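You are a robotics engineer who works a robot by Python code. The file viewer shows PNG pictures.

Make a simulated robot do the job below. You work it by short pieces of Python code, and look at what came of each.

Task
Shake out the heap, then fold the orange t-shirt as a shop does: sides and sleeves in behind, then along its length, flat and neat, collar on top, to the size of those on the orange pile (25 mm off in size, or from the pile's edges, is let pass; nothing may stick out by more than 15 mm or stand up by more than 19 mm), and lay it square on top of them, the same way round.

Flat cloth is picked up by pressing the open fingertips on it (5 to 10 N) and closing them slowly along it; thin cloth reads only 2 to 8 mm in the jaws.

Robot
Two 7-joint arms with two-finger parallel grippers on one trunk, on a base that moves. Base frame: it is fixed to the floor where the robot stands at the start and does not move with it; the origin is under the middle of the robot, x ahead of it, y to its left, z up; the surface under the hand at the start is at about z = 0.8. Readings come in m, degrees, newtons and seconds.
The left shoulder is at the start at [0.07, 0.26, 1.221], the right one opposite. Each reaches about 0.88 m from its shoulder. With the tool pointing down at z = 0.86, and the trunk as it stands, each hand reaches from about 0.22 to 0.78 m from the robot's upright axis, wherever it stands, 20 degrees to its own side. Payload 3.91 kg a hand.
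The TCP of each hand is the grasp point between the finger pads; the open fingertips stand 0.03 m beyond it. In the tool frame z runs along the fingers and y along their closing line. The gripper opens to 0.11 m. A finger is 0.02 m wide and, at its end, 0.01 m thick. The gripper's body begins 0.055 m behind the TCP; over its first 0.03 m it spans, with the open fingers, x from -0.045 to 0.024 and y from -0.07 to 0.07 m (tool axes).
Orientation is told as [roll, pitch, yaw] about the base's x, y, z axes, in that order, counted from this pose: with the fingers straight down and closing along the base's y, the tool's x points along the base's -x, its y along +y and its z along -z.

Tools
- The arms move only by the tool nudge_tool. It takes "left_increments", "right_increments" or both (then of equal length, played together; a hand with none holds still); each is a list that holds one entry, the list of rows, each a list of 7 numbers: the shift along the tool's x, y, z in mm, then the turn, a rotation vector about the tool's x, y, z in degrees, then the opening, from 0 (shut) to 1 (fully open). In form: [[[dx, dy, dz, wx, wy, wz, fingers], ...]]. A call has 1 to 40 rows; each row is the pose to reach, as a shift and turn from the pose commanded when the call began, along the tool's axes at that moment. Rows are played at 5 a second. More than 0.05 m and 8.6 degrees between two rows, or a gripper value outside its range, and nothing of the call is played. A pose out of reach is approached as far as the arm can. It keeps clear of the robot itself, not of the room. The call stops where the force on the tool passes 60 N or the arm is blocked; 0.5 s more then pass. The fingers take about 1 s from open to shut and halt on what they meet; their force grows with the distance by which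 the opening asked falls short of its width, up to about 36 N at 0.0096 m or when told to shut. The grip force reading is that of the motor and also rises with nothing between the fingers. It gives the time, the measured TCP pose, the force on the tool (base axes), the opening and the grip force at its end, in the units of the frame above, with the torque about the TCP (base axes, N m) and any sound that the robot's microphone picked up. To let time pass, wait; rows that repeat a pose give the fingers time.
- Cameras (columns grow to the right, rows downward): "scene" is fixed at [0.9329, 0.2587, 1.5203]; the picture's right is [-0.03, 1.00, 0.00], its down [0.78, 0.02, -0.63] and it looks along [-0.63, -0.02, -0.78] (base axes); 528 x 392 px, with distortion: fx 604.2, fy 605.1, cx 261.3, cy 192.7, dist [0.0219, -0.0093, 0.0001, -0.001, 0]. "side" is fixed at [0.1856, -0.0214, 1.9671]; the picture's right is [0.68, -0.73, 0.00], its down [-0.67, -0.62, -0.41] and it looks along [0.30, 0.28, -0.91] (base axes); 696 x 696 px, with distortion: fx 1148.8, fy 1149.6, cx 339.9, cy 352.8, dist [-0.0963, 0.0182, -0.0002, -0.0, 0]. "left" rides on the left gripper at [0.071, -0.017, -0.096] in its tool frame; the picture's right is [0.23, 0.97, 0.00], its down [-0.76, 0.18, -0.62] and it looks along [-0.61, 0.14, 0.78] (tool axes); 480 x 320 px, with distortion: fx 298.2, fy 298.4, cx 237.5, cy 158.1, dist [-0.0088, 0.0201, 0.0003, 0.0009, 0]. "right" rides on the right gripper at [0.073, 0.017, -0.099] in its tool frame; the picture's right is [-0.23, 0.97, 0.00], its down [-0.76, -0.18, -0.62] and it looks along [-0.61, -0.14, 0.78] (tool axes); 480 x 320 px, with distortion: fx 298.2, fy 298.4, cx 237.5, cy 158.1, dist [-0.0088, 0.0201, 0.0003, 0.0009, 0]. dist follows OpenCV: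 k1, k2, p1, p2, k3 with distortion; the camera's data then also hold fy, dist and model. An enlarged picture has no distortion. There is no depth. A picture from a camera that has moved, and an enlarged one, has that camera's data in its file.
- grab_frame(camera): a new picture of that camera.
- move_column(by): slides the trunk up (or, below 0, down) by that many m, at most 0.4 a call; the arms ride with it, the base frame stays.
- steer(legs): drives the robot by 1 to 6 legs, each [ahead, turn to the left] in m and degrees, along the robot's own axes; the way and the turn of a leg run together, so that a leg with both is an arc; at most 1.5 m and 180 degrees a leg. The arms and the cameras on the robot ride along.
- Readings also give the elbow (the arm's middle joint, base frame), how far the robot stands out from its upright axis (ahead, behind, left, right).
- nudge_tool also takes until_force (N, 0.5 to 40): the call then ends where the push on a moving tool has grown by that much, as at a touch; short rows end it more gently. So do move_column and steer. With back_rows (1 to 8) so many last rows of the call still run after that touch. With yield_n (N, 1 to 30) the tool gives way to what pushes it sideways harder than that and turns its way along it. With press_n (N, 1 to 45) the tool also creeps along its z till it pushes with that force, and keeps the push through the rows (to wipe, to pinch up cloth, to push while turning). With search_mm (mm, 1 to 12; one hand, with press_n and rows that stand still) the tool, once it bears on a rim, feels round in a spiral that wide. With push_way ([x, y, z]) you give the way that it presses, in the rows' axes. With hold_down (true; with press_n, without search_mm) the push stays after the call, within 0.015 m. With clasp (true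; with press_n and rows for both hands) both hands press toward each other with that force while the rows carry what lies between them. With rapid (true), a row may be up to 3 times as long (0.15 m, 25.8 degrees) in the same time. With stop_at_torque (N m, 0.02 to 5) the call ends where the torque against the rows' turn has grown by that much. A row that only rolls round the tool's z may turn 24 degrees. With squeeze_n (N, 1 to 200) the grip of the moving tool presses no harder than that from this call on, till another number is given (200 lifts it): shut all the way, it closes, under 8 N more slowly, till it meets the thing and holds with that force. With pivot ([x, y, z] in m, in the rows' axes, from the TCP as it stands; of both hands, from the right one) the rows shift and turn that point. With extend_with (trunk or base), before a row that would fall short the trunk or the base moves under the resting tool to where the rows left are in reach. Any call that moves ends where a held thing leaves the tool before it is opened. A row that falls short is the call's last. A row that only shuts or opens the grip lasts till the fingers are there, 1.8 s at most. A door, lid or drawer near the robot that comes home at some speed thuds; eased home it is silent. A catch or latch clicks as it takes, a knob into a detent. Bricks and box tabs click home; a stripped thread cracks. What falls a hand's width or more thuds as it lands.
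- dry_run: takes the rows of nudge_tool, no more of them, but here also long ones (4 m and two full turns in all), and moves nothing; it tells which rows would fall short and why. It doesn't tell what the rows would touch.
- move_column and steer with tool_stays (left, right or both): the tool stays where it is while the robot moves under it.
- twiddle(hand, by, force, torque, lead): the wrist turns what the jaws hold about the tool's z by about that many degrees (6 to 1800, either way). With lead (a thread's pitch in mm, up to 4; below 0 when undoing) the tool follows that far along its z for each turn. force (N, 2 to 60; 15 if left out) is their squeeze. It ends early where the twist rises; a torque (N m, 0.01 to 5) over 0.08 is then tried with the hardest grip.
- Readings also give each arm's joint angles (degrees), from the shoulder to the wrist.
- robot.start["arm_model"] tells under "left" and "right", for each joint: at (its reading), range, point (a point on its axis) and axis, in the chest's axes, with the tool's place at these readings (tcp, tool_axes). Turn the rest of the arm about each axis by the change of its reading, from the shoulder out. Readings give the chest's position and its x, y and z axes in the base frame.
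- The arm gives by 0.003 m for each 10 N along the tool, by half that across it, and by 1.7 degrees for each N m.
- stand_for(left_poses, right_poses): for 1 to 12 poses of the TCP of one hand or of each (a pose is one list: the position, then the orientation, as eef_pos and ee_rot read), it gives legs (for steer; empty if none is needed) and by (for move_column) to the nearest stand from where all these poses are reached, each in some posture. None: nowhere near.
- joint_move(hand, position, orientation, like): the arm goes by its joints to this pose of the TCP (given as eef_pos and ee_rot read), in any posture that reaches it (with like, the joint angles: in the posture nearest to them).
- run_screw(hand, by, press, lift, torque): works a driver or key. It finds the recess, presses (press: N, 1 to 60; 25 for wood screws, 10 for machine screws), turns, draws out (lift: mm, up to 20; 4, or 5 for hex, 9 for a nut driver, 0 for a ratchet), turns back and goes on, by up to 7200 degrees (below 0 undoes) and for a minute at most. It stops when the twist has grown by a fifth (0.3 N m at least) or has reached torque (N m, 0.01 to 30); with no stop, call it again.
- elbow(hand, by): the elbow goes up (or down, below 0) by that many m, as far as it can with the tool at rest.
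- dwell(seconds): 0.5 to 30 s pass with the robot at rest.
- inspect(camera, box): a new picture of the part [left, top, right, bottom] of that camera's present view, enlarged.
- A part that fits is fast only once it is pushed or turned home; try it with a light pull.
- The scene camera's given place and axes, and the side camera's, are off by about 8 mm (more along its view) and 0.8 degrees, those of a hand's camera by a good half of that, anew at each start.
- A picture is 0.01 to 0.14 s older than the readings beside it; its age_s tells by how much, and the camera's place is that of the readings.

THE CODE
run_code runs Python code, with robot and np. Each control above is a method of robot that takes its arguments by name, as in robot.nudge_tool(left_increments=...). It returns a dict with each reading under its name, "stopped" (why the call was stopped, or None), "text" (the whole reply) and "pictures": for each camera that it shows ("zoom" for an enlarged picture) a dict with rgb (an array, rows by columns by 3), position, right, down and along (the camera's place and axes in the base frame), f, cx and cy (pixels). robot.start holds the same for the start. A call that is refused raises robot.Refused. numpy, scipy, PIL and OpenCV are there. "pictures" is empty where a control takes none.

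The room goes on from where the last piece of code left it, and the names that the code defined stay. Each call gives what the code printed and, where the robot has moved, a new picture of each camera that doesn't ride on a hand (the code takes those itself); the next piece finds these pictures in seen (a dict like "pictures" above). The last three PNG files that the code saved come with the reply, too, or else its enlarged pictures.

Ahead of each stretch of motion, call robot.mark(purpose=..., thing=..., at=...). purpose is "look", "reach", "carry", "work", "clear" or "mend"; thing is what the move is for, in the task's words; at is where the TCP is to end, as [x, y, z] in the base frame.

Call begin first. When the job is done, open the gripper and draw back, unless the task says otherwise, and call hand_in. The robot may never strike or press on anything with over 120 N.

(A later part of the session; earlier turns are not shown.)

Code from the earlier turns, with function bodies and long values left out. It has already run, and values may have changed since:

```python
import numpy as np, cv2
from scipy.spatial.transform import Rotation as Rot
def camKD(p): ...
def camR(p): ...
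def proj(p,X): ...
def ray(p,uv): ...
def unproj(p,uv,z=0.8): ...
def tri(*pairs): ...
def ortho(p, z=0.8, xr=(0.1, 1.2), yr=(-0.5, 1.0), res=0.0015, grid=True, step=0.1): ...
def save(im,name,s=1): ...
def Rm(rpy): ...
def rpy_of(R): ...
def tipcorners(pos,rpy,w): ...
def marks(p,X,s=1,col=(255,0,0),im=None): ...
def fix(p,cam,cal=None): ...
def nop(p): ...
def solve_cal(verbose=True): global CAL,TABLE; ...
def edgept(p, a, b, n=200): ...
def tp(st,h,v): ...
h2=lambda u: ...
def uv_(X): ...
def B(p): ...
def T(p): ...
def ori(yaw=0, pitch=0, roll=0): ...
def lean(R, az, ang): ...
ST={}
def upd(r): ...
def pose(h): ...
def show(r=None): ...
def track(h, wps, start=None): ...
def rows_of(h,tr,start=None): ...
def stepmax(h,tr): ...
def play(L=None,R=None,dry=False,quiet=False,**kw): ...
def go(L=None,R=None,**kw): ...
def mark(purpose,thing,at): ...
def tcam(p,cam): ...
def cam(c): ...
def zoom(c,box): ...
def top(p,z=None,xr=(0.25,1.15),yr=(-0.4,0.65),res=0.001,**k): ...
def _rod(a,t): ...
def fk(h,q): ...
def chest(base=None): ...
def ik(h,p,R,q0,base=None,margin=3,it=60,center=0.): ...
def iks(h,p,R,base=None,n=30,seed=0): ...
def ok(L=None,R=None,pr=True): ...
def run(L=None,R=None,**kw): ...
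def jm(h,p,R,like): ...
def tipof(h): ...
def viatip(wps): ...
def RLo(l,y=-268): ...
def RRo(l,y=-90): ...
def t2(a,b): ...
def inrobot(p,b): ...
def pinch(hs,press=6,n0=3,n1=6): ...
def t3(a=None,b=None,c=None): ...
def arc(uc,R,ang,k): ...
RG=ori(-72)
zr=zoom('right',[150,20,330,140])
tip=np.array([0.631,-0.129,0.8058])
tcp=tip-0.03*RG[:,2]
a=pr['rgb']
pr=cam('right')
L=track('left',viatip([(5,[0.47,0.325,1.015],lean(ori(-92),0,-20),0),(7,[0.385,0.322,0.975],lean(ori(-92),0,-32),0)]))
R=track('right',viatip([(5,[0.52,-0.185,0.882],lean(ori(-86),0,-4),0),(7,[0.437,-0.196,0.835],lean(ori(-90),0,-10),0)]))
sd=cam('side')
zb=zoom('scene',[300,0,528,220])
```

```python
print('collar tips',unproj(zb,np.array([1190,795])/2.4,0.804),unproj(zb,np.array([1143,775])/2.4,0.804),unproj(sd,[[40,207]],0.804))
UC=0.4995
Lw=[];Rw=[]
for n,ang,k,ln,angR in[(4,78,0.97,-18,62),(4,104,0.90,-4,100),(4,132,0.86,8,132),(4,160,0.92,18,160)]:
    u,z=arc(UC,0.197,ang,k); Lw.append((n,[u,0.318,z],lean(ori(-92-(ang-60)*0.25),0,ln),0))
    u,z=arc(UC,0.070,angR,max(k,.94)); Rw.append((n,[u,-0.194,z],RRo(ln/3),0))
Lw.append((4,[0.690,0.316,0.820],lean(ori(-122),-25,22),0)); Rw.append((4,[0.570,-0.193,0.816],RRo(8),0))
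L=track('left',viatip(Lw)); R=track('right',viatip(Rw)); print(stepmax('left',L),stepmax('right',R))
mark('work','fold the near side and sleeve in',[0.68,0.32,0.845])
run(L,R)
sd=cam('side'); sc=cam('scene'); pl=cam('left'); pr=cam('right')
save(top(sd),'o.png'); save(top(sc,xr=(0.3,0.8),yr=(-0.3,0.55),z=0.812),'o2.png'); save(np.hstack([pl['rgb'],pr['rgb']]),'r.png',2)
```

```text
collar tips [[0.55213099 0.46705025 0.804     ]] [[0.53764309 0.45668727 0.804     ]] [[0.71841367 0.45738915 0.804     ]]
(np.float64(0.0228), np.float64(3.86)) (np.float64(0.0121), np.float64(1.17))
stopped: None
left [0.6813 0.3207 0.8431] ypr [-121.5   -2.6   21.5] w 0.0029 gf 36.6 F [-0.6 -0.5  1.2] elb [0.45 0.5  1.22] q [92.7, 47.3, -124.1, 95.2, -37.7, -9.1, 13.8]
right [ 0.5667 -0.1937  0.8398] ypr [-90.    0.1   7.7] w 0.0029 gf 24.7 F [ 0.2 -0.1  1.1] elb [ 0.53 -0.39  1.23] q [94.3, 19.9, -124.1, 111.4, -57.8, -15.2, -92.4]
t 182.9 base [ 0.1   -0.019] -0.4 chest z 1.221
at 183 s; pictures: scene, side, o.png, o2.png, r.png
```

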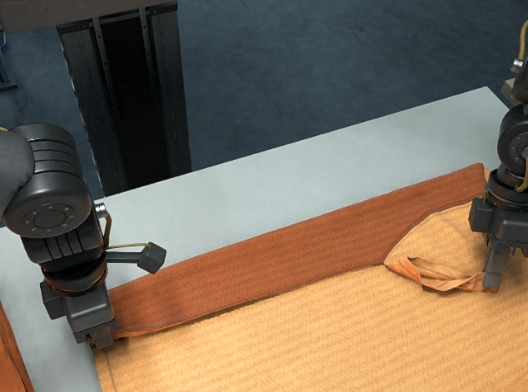

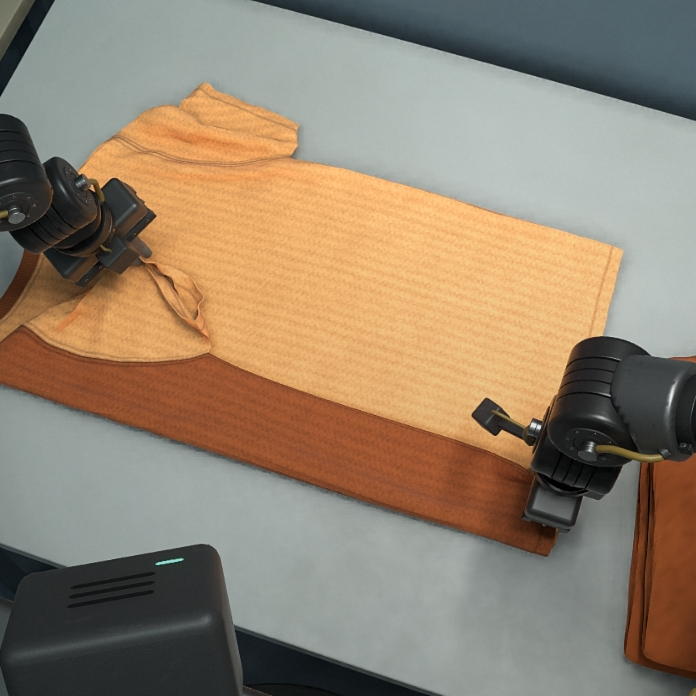

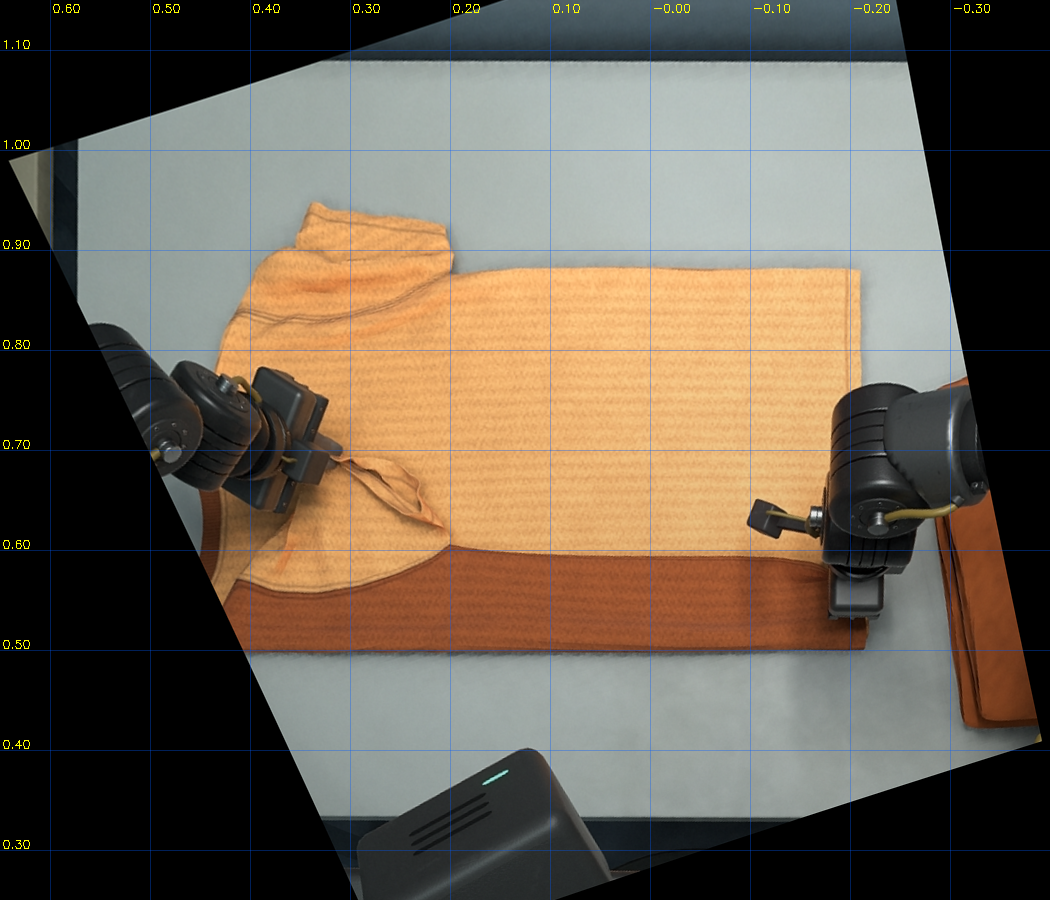

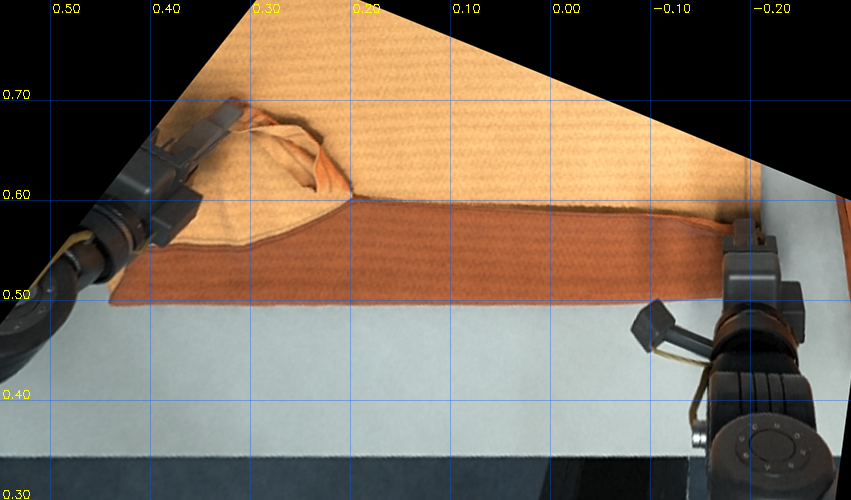

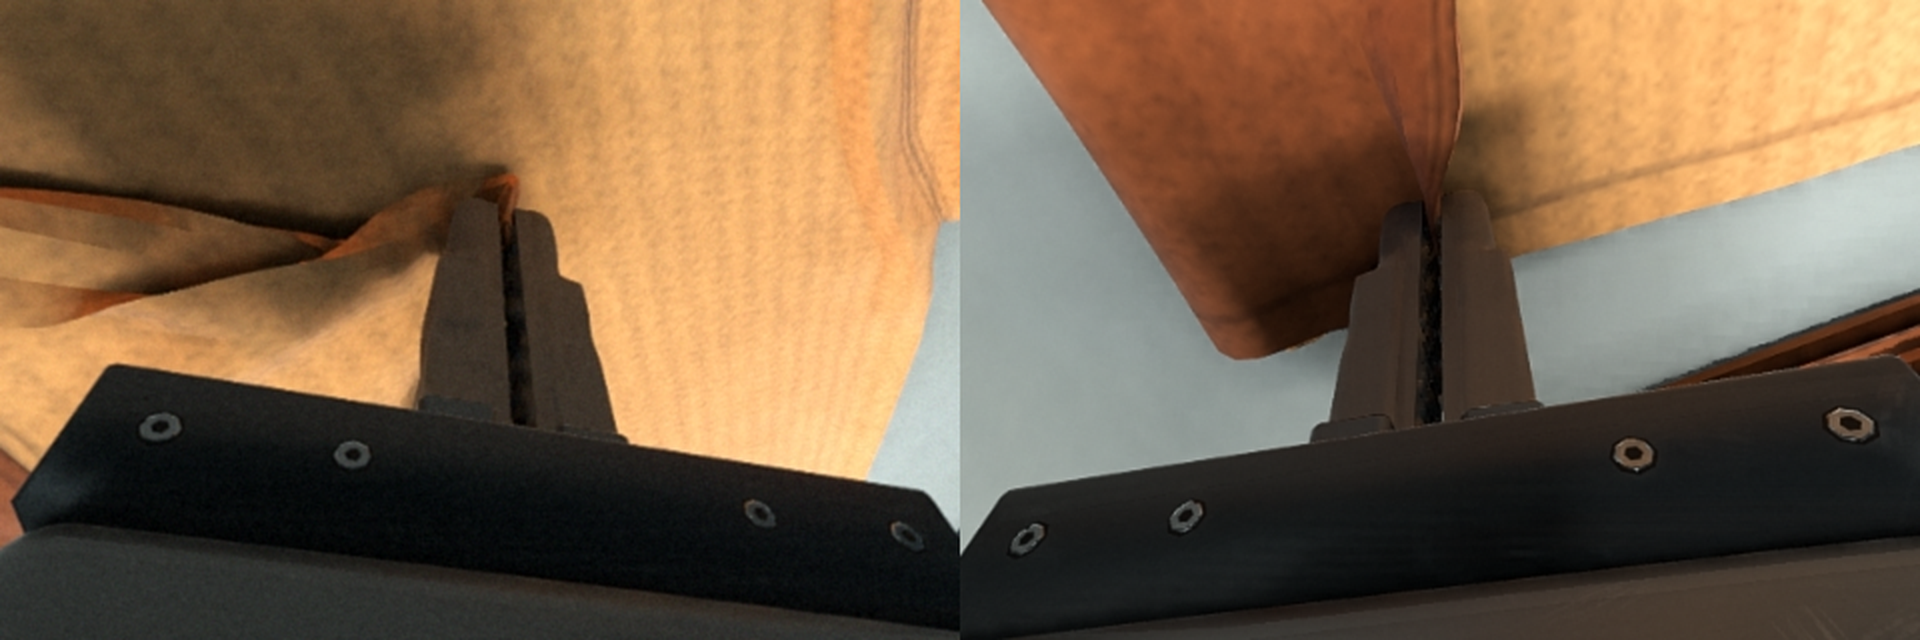

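```python
pL,RLc=pose('left'); pR,RRc=pose('right'); d=np.array([np.cos(np.radians(-35)),np.sin(np.radians(-35)),0])
L=track('left',[(1,pL+[0,0,-0.003],None,0),(3,pL+0.012*d+[0,0,-0.003],None,0.26),(4,pL+0.05*d+[0,0,0.0],None,0.26),(8,[0.76,0.44,1.03],lean(ori(-110),0,14),0.4)])
R=track('right',[(1,pR+[0.001,0,-0.002],None,0),(3,pR+[0.010,0,-0.002],None,0.25),(4,pR+[0.04,0,0.012],None,0.25),(8,[0.70,-0.27,1.02],RRo(10),0.4)])
mark('clear','t-shirt',[0.76,0.44,1.03])
run(L,R)
sd=cam('side'); sc=cam('scene'); pl=cam('left'); pr=cam('right')
save(top(sd),'o.png')
za=zoom('side',[60,220,240,390]); zb=zoom('scene',[370,190,528,320]); save(za['rgb'],'z1.png',1.8); save(zb['rgb'],'z2.png',2.4)
```

```text
stopped: None
left [0.759  0.4393 1.0308] ypr [-109.4   -4.8   13.3] w 0.0443 gf 0.2 F [-0.3 -0.4  0.3] elb [0.46 0.47 1.32] q [111.5, 41.4, -123.8, 66.3, -65.2, 16.2, 7.4]
right [ 0.6993 -0.2702  1.0203] ypr [-90.   -0.1  10.1] w 0.0452 gf 0.0 F [ 0.9 -0.1  0.4] elb [ 0.49 -0.43  1.35] q [114.7, 26.3, -123.2, 92.8, -62.6, 11.9, -114.9]
t 187.2 base [ 0.1   -0.019] -0.4 chest z 1.2207
at 187 s; pictures: scene, side, o.png, z1.png, z2.png
```

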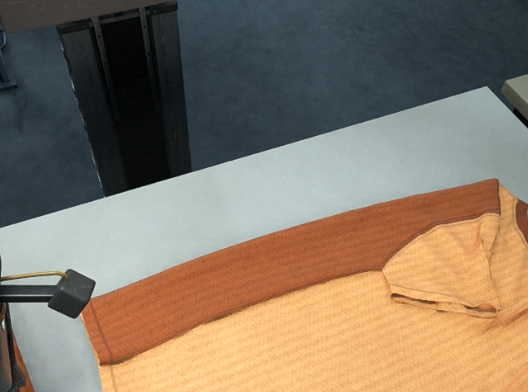

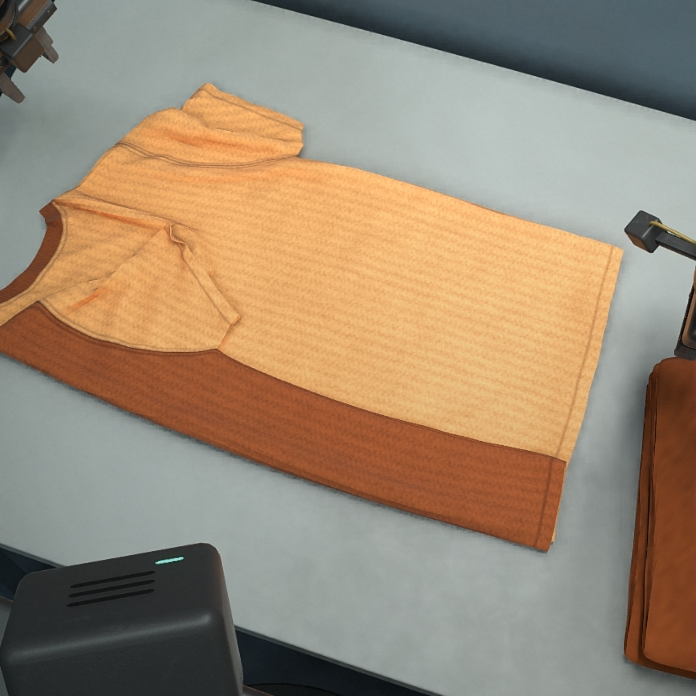

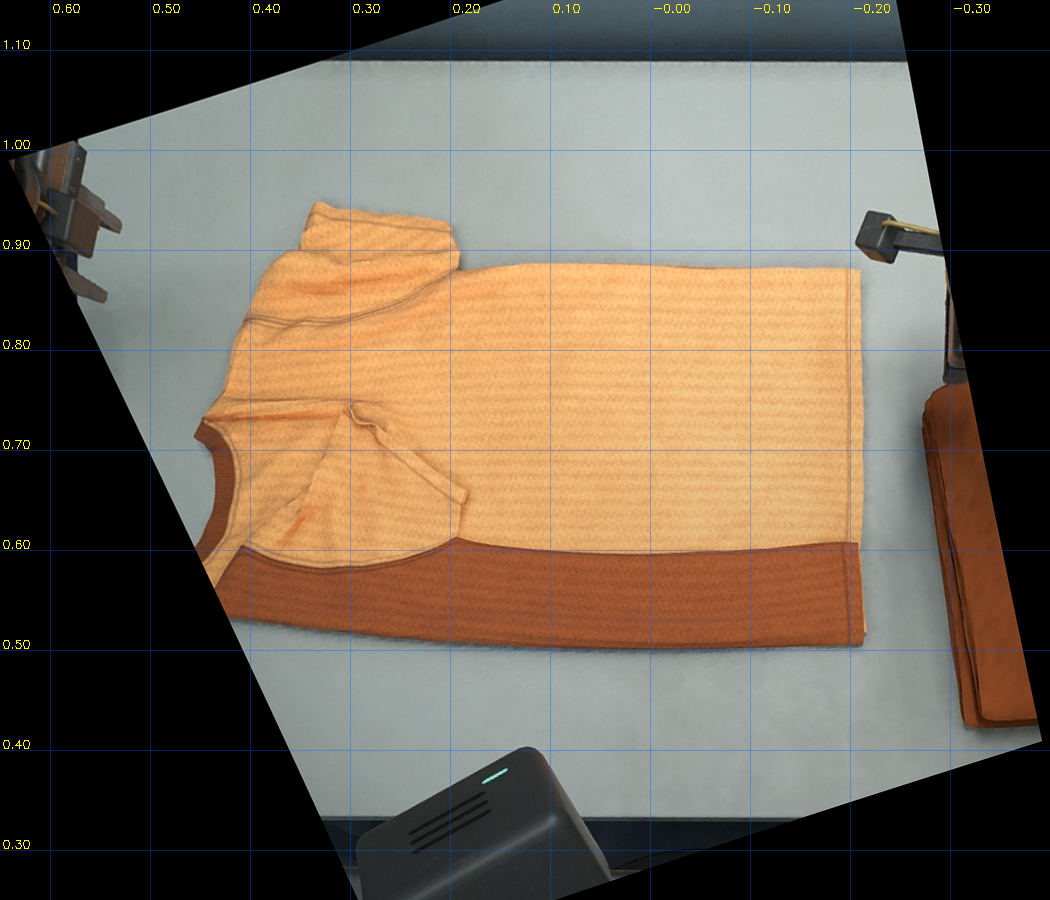

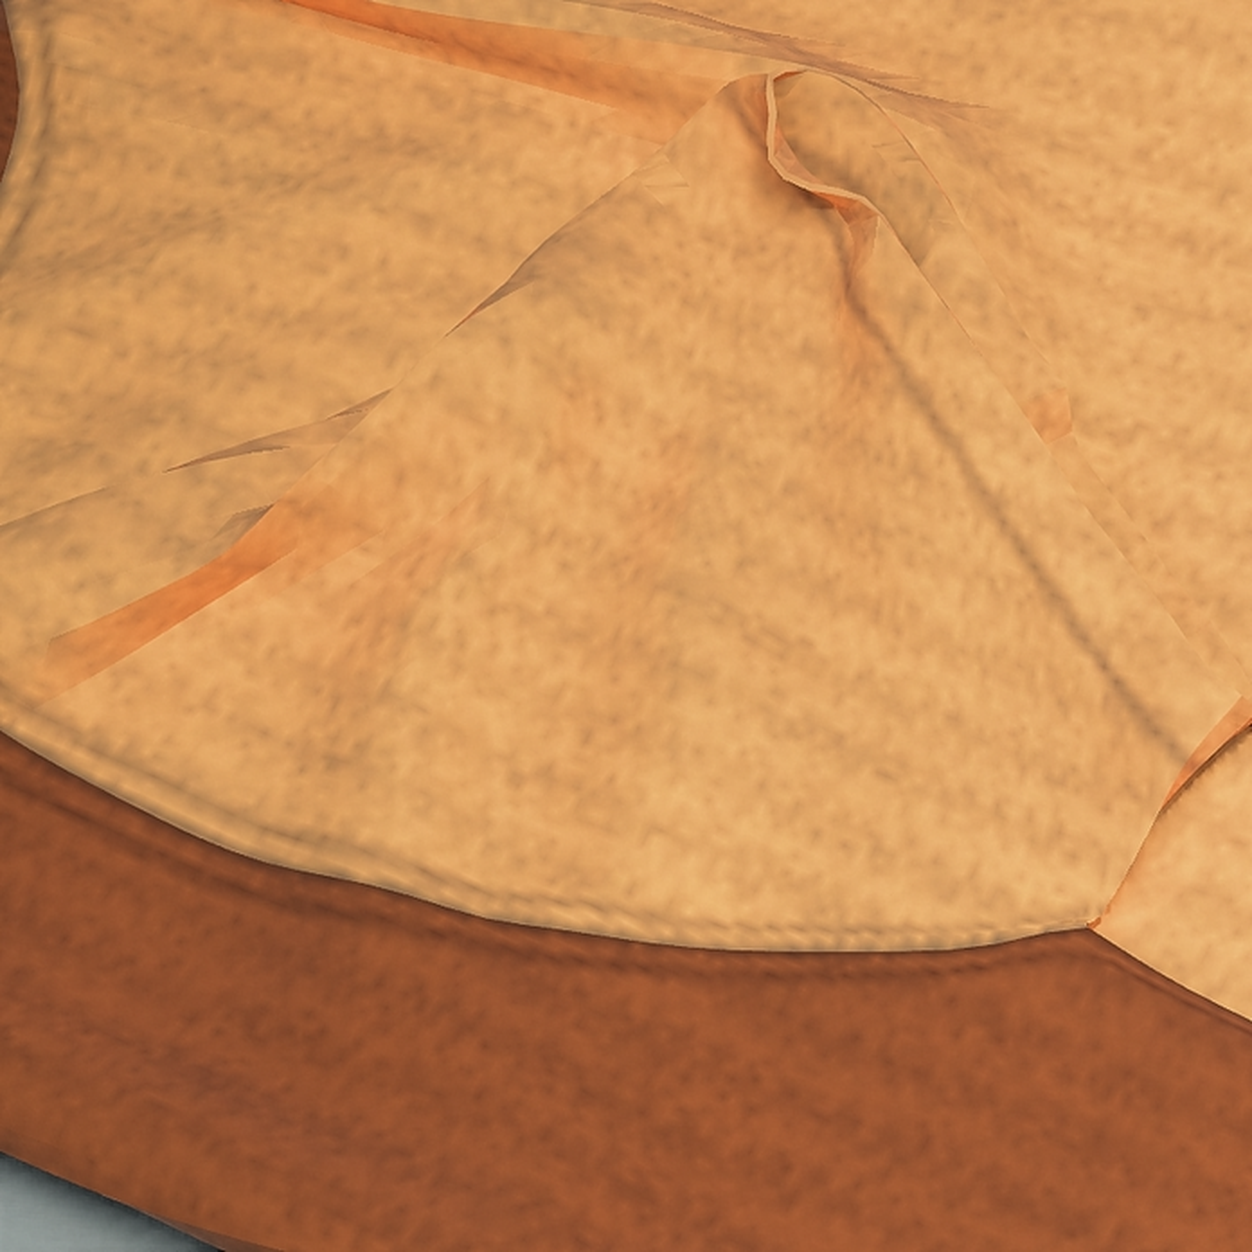

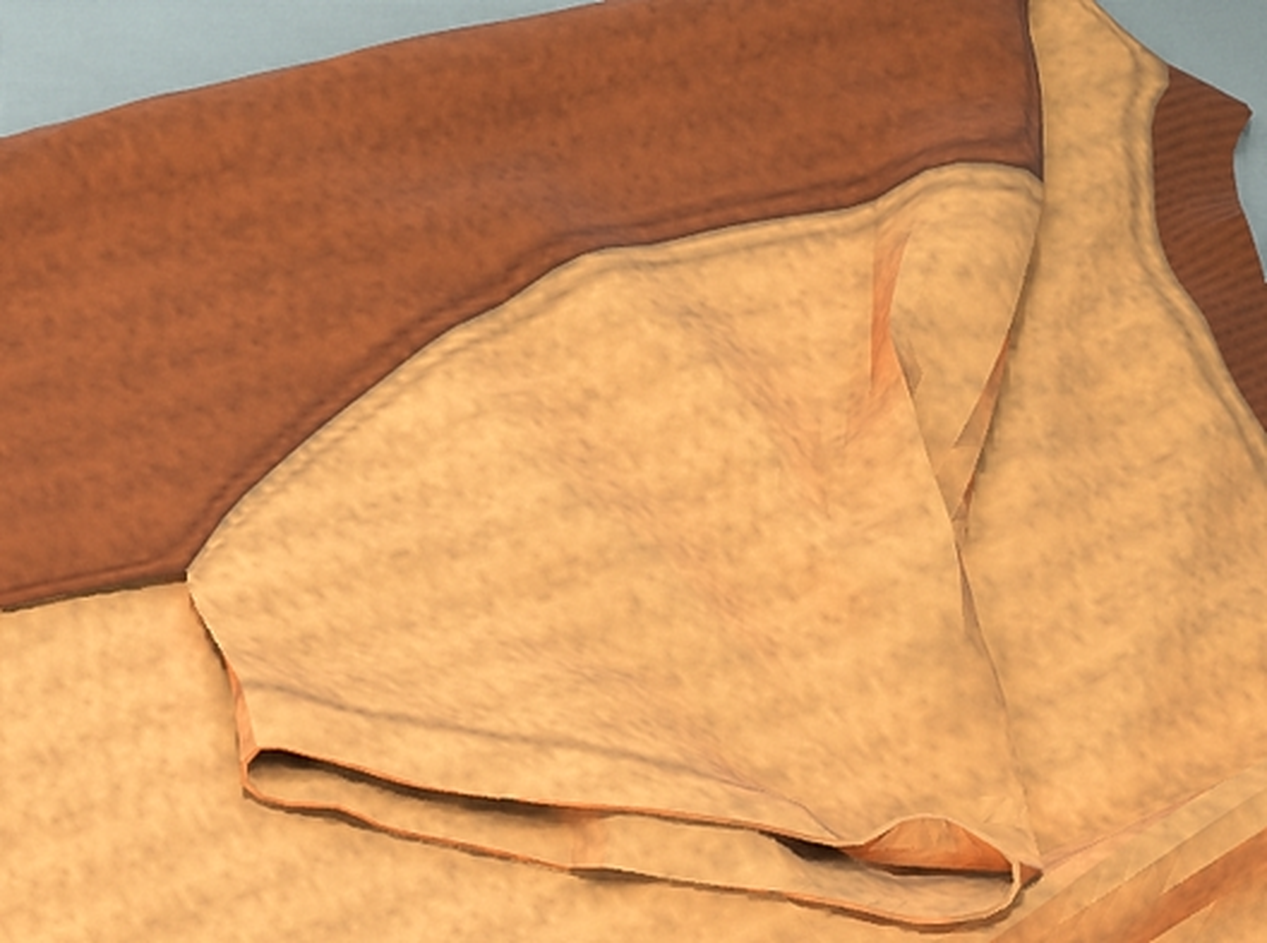

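```python
print('near collar tip',unproj(zb,np.array([1250,112])/2.4,0.804),'neck pt',unproj(zb,np.array([1168,68])/2.4,0.804),'crease end',unproj(sc,[[499,179]],0.812))
print('far tip',unproj(sd,[[40,210]],0.804),'far neck',unproj(sd,[[52,202]],0.804))
save(top(sc,xr=(0.4,0.8),yr=(0.1,0.55),z=0.808,res=0.0006,step=0.05),'o2.png'); save(top(sd,xr=(0.45,1.0),yr=(0.1,0.55),z=0.808,res=0.0006,step=0.05),'o.png')
```

```text
near collar tip [[0.59388689 0.46463172 0.804     ]] neck pt [[0.57751813 0.45578347 0.804     ]] crease end [[0.53665416 0.44711685 0.812     ]]
far tip [[0.71465288 0.45566276 0.804     ]] far neck [[0.72915819 0.44659498 0.804     ]]
at 187 s; pictures: o2.png, o.png
```

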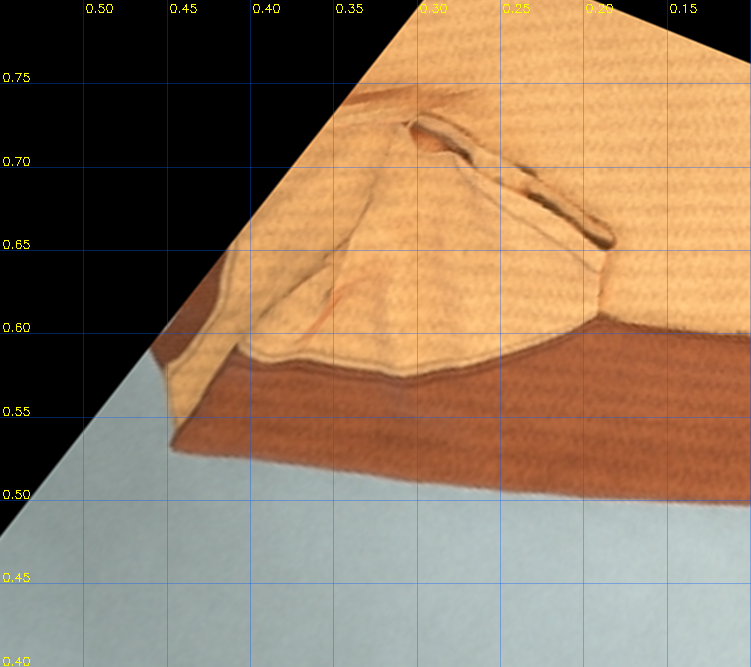

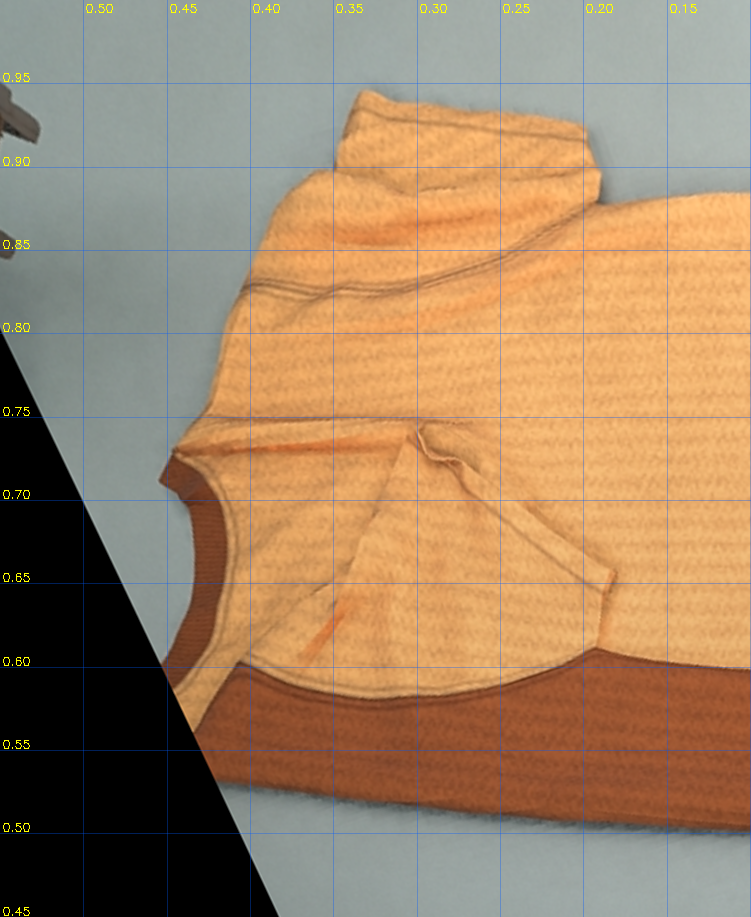

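```python
RG=ori(-110)
tip=np.array([0.553,0.413,0.812]); tcp=tip-0.03*RG[:,2]
mark('mend','shoulder of the t-shirt',tcp+[-0.036,0.012,0])
run(track('left',[(7,tcp+[0.01,0,0.045],RG,0.0),(3,tcp,RG,0.0)]),None,quiet=True)
p,Rc=pose('left')
play([(p,Rc,0.)]*4+[(p+np.array([-0.037,0.012,0])*(i+1)/7,Rc,0.) for i in range(7)],None,press_n=2.5)
sd=cam('side'); sc=cam('scene'); print(tipof('left'))
save(top(sc,xr=(0.4,0.8),yr=(-0.3,0.55),z=0.808),'o2.png'); save(top(sd),'o.png')
```

```text
stopped: None
left [0.5168 0.4253 0.835 ] ypr [-109.9   -0.     0.3] w 0.0 gf 25.3 F [ 1.  -0.9  2.3] elb [0.36 0.56 1.22] q [93.5, 63.5, -122.5, 109.2, -61.2, -7.9, 23.8]
right [ 0.6992 -0.2702  1.0203] ypr [-90.   -0.1  10.2] w 0.0452 gf 0.0 F [ 0.6 -0.3  0.4] elb [ 0.49 -0.43  1.35] q [114.7, 26.3, -123.2, 92.8, -62.7, 11.9, -114.9]
t 192.1 base [ 0.1   -0.019] -0.5 chest z 1.2205
[0.51694557 0.42519765 0.80500041]
at 192 s; pictures: scene, side, o2.png, o.png
```

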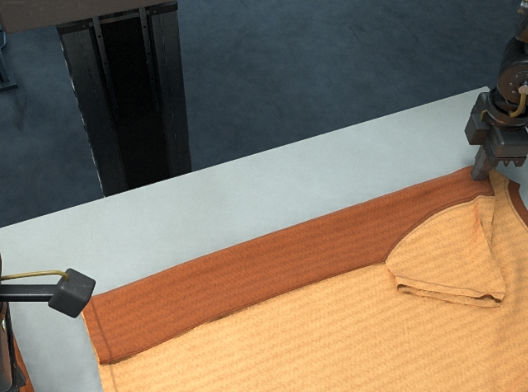

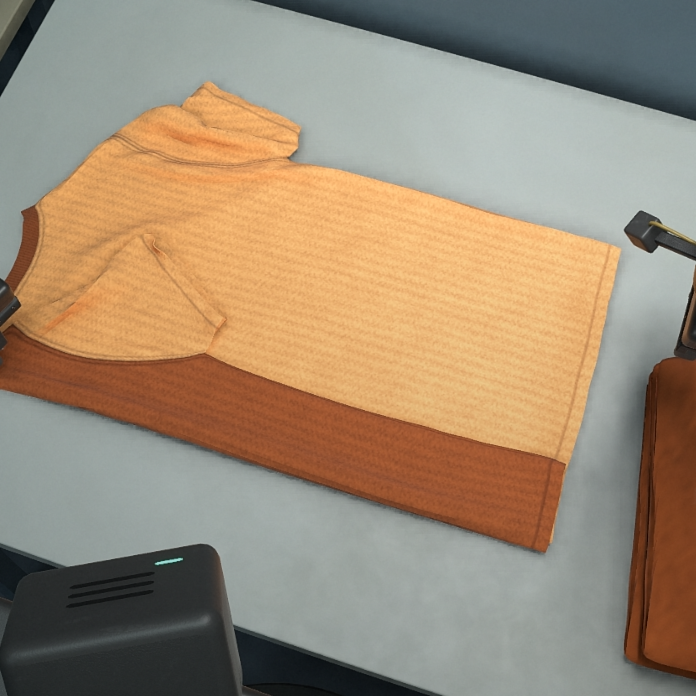

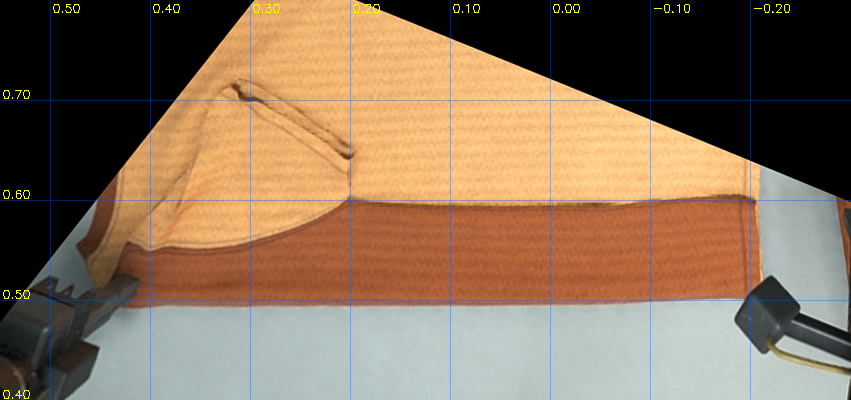

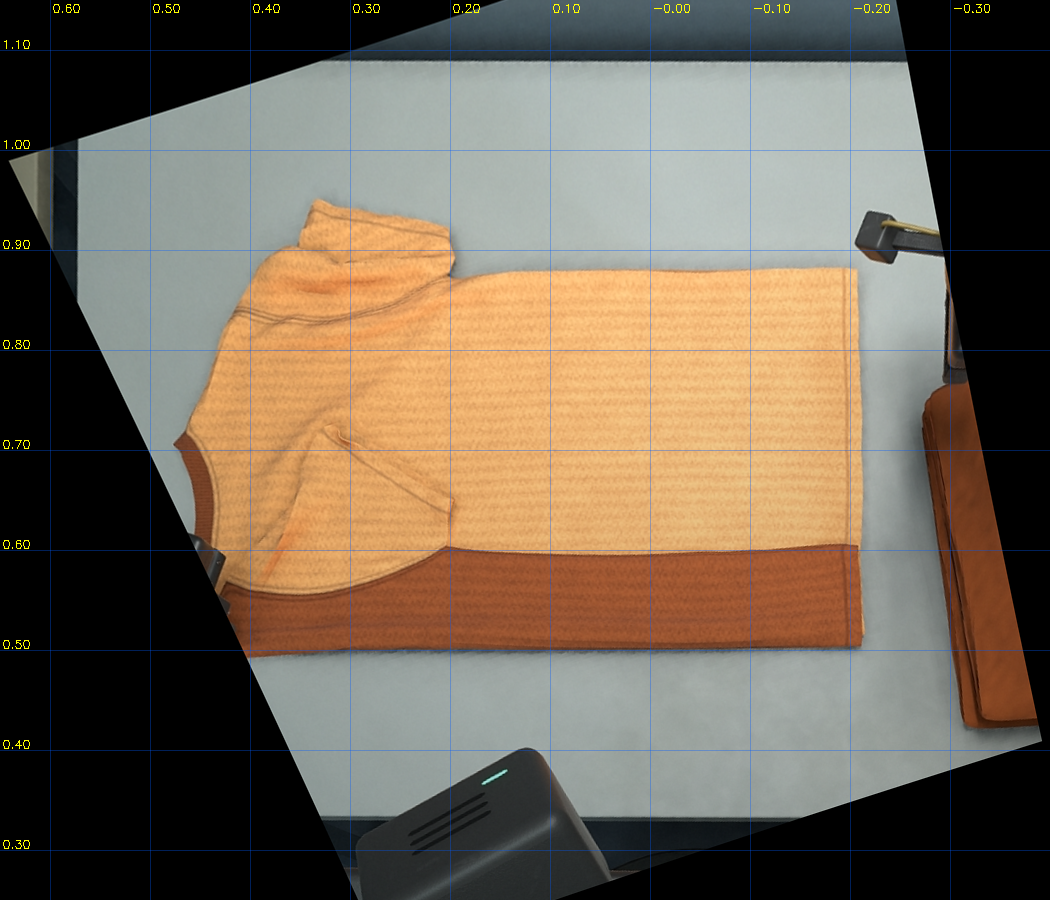

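```python
p,Rc=pose('left')
mark('reach','far sleeve of the t-shirt',[0.94,0.33,0.84])
run(track('left',[(2,p+[0,0,0.03],None,0.1),(7,[0.74,0.40,0.98],lean(ori(-95),0,6),0.4)]),None,quiet=True)
za=zoom('side',[160,70,310,190]); save(za['rgb'],'z1.png',1.6)
zz=zoom('side',[0,520,180,696]); save(np.clip((zz['rgb']/255)**0.5*320,0,255).astype(np.uint8),'z2.png')
for base in[(0.22,-0.025,-6,1.22),(0.25,-0.027,-6,1.22),(0.27,-0.028,-6,1.22),(0.22,-0.025,-6,1.14),(0.25,-0.027,-6,1.16)]:
    out=[]
    for h,pp,RR in[('left',[0.94,0.33,0.835],ori(-90)),('left',[0.975,0.325,0.86],lean(ori(-100),0,22)),('left',[0.77,0.325,1.02],ori(-90)),('left',[0.57,0.325,0.845],lean(ori(-60),0,-15)),('right',[0.872,-0.193,0.835],ori(-90)),('right',[0.69,-0.193,0.845],ori(-90))]:
        q,e,el=ik(h,pp,RR,ST[h+'_joint angles'],base,center=15,it=80); out.append((round(e*1000),int(q[3])))
    print(base,out)
```

```text
Traceback (most recent call last):
  File "code69", line 4, in <module>
    run(track('left',[(2,p+[0,0,0.03],None,0.1),(7,[0.74,0.40,0.98],lean(ori(-95),0,6),0.4)]),None,quiet=True)
    ~~~^^^^^^^^^^^^^^^^^^^^^^^^^^^^^^^^^^^^^^^^^^^^^^^^^^^^^^^^^^^^^^^^^^^^^^^^^^^^^^^^^^^^^^^^^^^^^^^^^^^^^^^
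Refused: row 8 steps farther than a row can; nothing moved
at 192 s; pictures: scene, side
```

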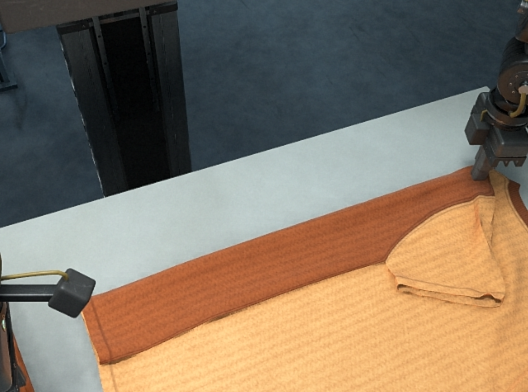

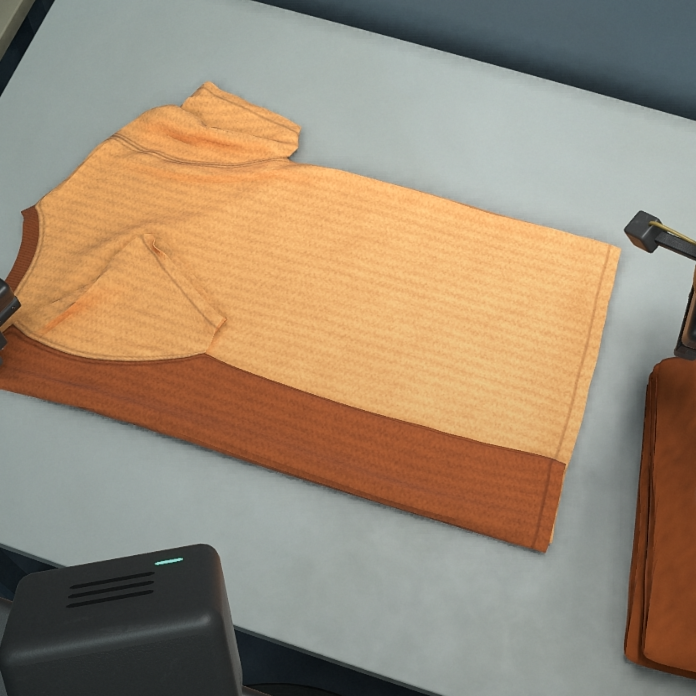

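```python
src7=r'''
_track0=track
def track(h,wps,start=None):
    wps=list(wps)
    for _ in range(30):
        tr=_track0(h,wps,start); p,R=pose(h) if start is None else start; bad=None
        for i,(q,Q,_g) in enumerate(tr):
            if np.linalg.norm(q-p)>0.047 or np.degrees(Rot.from_matrix(R.T@Q).magnitude())>8.2: bad=i; break
            p,R=q,Q
        if bad is None: return tr
        k=int(np.searchsorted(np.cumsum([w[0] for w in wps]),bad+1)); wps[k]=(wps[k][0]+1,)+tuple(wps[k][1:])
    return tr
'''
open('helpers.py','a').write(src7); exec(src7)
p,Rc=pose('left')
mark('reach','far sleeve of the t-shirt',[0.94,0.33,0.84])
run(track('left',[(2,p+[0,0,0.03],None,0.1),(7,[0.74,0.40,0.98],lean(ori(-95),0,6),0.4)]),None,quiet=True)
za=zoom('side',[160,70,310,190]); save(za['rgb'],'z1.png',1.6)
zz=zoom('side',[0,520,180,696]); save(np.clip((zz['rgb']/255)**0.5*320,0,255).astype(np.uint8),'z2.png')
for base in[(0.22,-0.025,-6,1.22),(0.25,-0.027,-6,1.22),(0.27,-0.028,-6,1.22),(0.22,-0.025,-6,1.14),(0.25,-0.027,-6,1.16)]:
    out=[]
    for h,pp,RR in[('left',[0.94,0.33,0.835],ori(-90)),('left',[0.975,0.325,0.86],lean(ori(-100),0,22)),('left',[0.77,0.325,1.02],ori(-90)),('left',[0.57,0.325,0.845],lean(ori(-60),0,-15)),('right',[0.872,-0.193,0.835],ori(-90)),('right',[0.69,-0.193,0.845],ori(-90))]:
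        q,e,el=ik(h,pp,RR,ST[h+'_joint angles'],base,center=15,it=80); out.append((round(e*1000),int(q[3])))
    print(base,out)
```

```text
(0.22, -0.025, -6, 1.22) [(1, 19), (0, 48), (0, 101), (0, 124), (0, 32), (0, 99)]
(0.25, -0.027, -6, 1.22) [(0, 32), (0, 61), (0, 108), (0, 130), (0, 47), (0, 106)]
(0.27, -0.028, -6, 1.22) [(0, 46), (0, 69), (0, 113), (0, 134), (0, 57), (0, 110)]
(0.22, -0.025, -6, 1.14) [(0, 28), (0, 55), (0, 99), (0, 133), (0, 42), (0, 105)]
(0.25, -0.027, -6, 1.16) [(0, 43), (0, 66), (0, 107), (0, 137), (0, 55), (0, 111)]
at 195 s; pictures: scene, side, z1.png, z2.png
```

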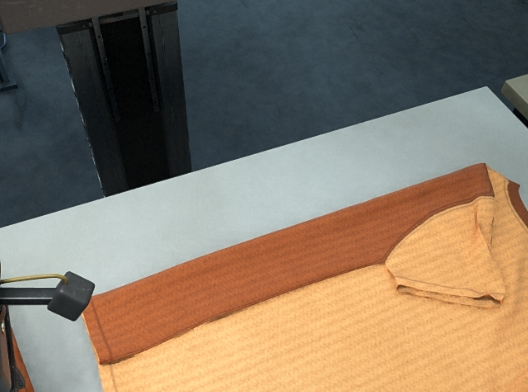

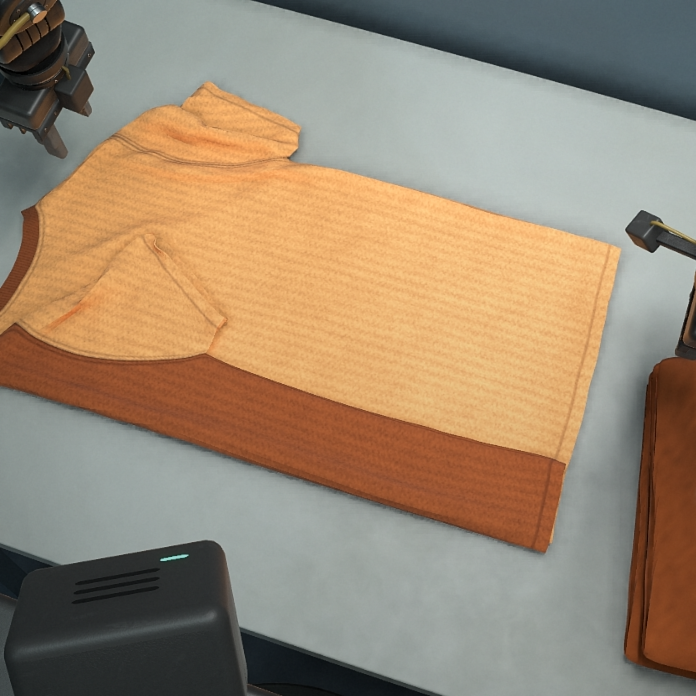

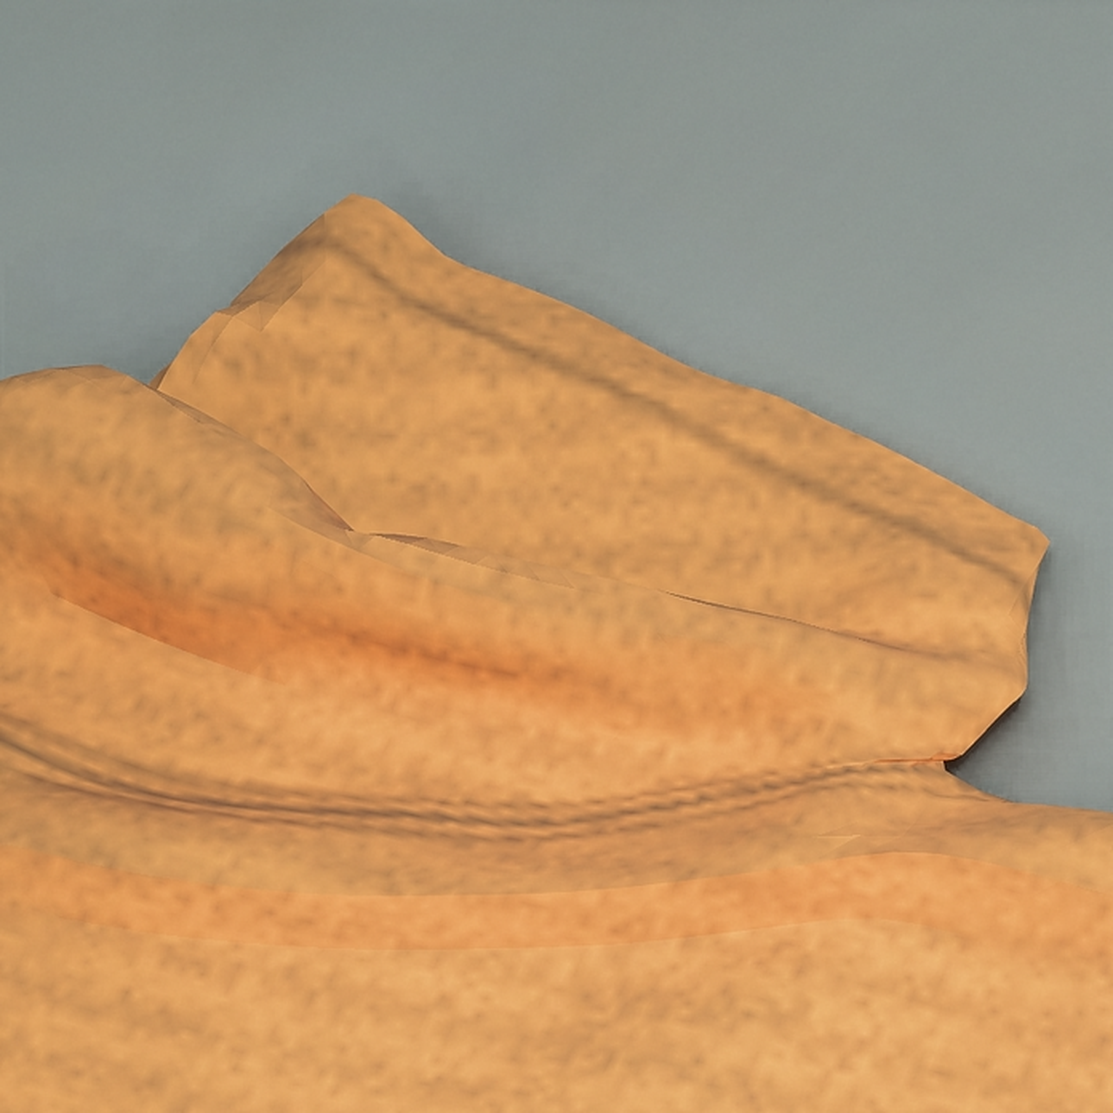

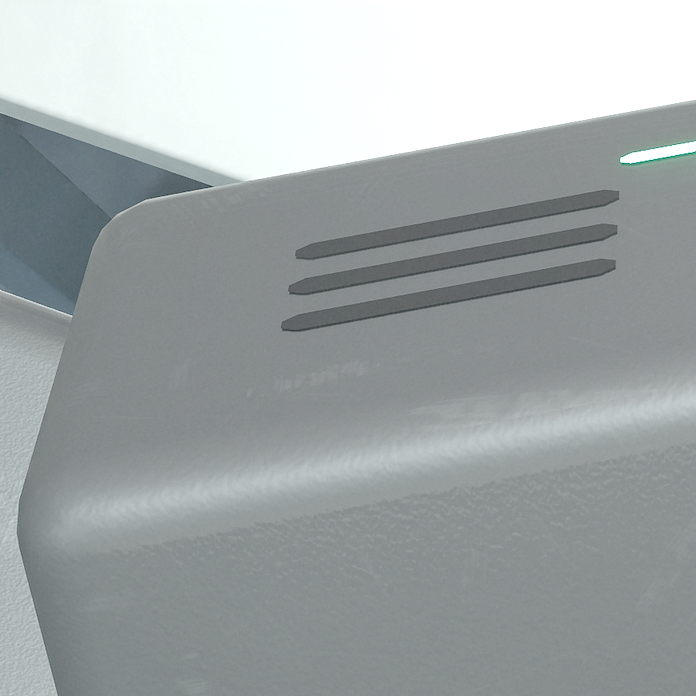

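```python
sdF=cam('side')
print('far corner',unproj(za,np.array([[355,195],[1048,542]])/1.6,0.812),'hem corner',unproj(sdF,[[620.5,247]],0.804))
mark('reach','far sleeve and hem corner of the t-shirt',[0.94,0.33,0.84])
r=upd(robot.steer(legs=[[0.15,-5.5]])); show(r)
pl=cam('left'); pr=cam('right'); save(np.hstack([pl['rgb'],pr['rgb']]),'r.png',2)
```

```text
far corner [[0.94497929 0.33110831 0.812     ]
 [0.91607782 0.19862306 0.812     ]] hem corner [[ 0.88262154 -0.20605597  0.804     ]]
stopped: None
left [0.9249 0.3293 0.9793] ypr [-100.5   -0.5    6. ] w 0.0441 gf 0.1 F [-0.  -0.1  0.2] elb [0.67 0.4  1.28] q [103.7, 37.7, -117.9, 65.1, -71.3, 15.1, 23.7]
right [ 0.8217 -0.3335  1.021 ] ypr [-95.3  -0.1  10.2] w 0.0452 gf 0.1 F [0.4 0.  0.5] elb [ 0.6  -0.47  1.35] q [114.7, 26.3, -123.2, 92.8, -62.6, 11.8, -114.9]
t 196.9 base [ 0.245 -0.026] -5.9 chest z 1.2213
at 197 s; pictures: scene, side, r.png
```

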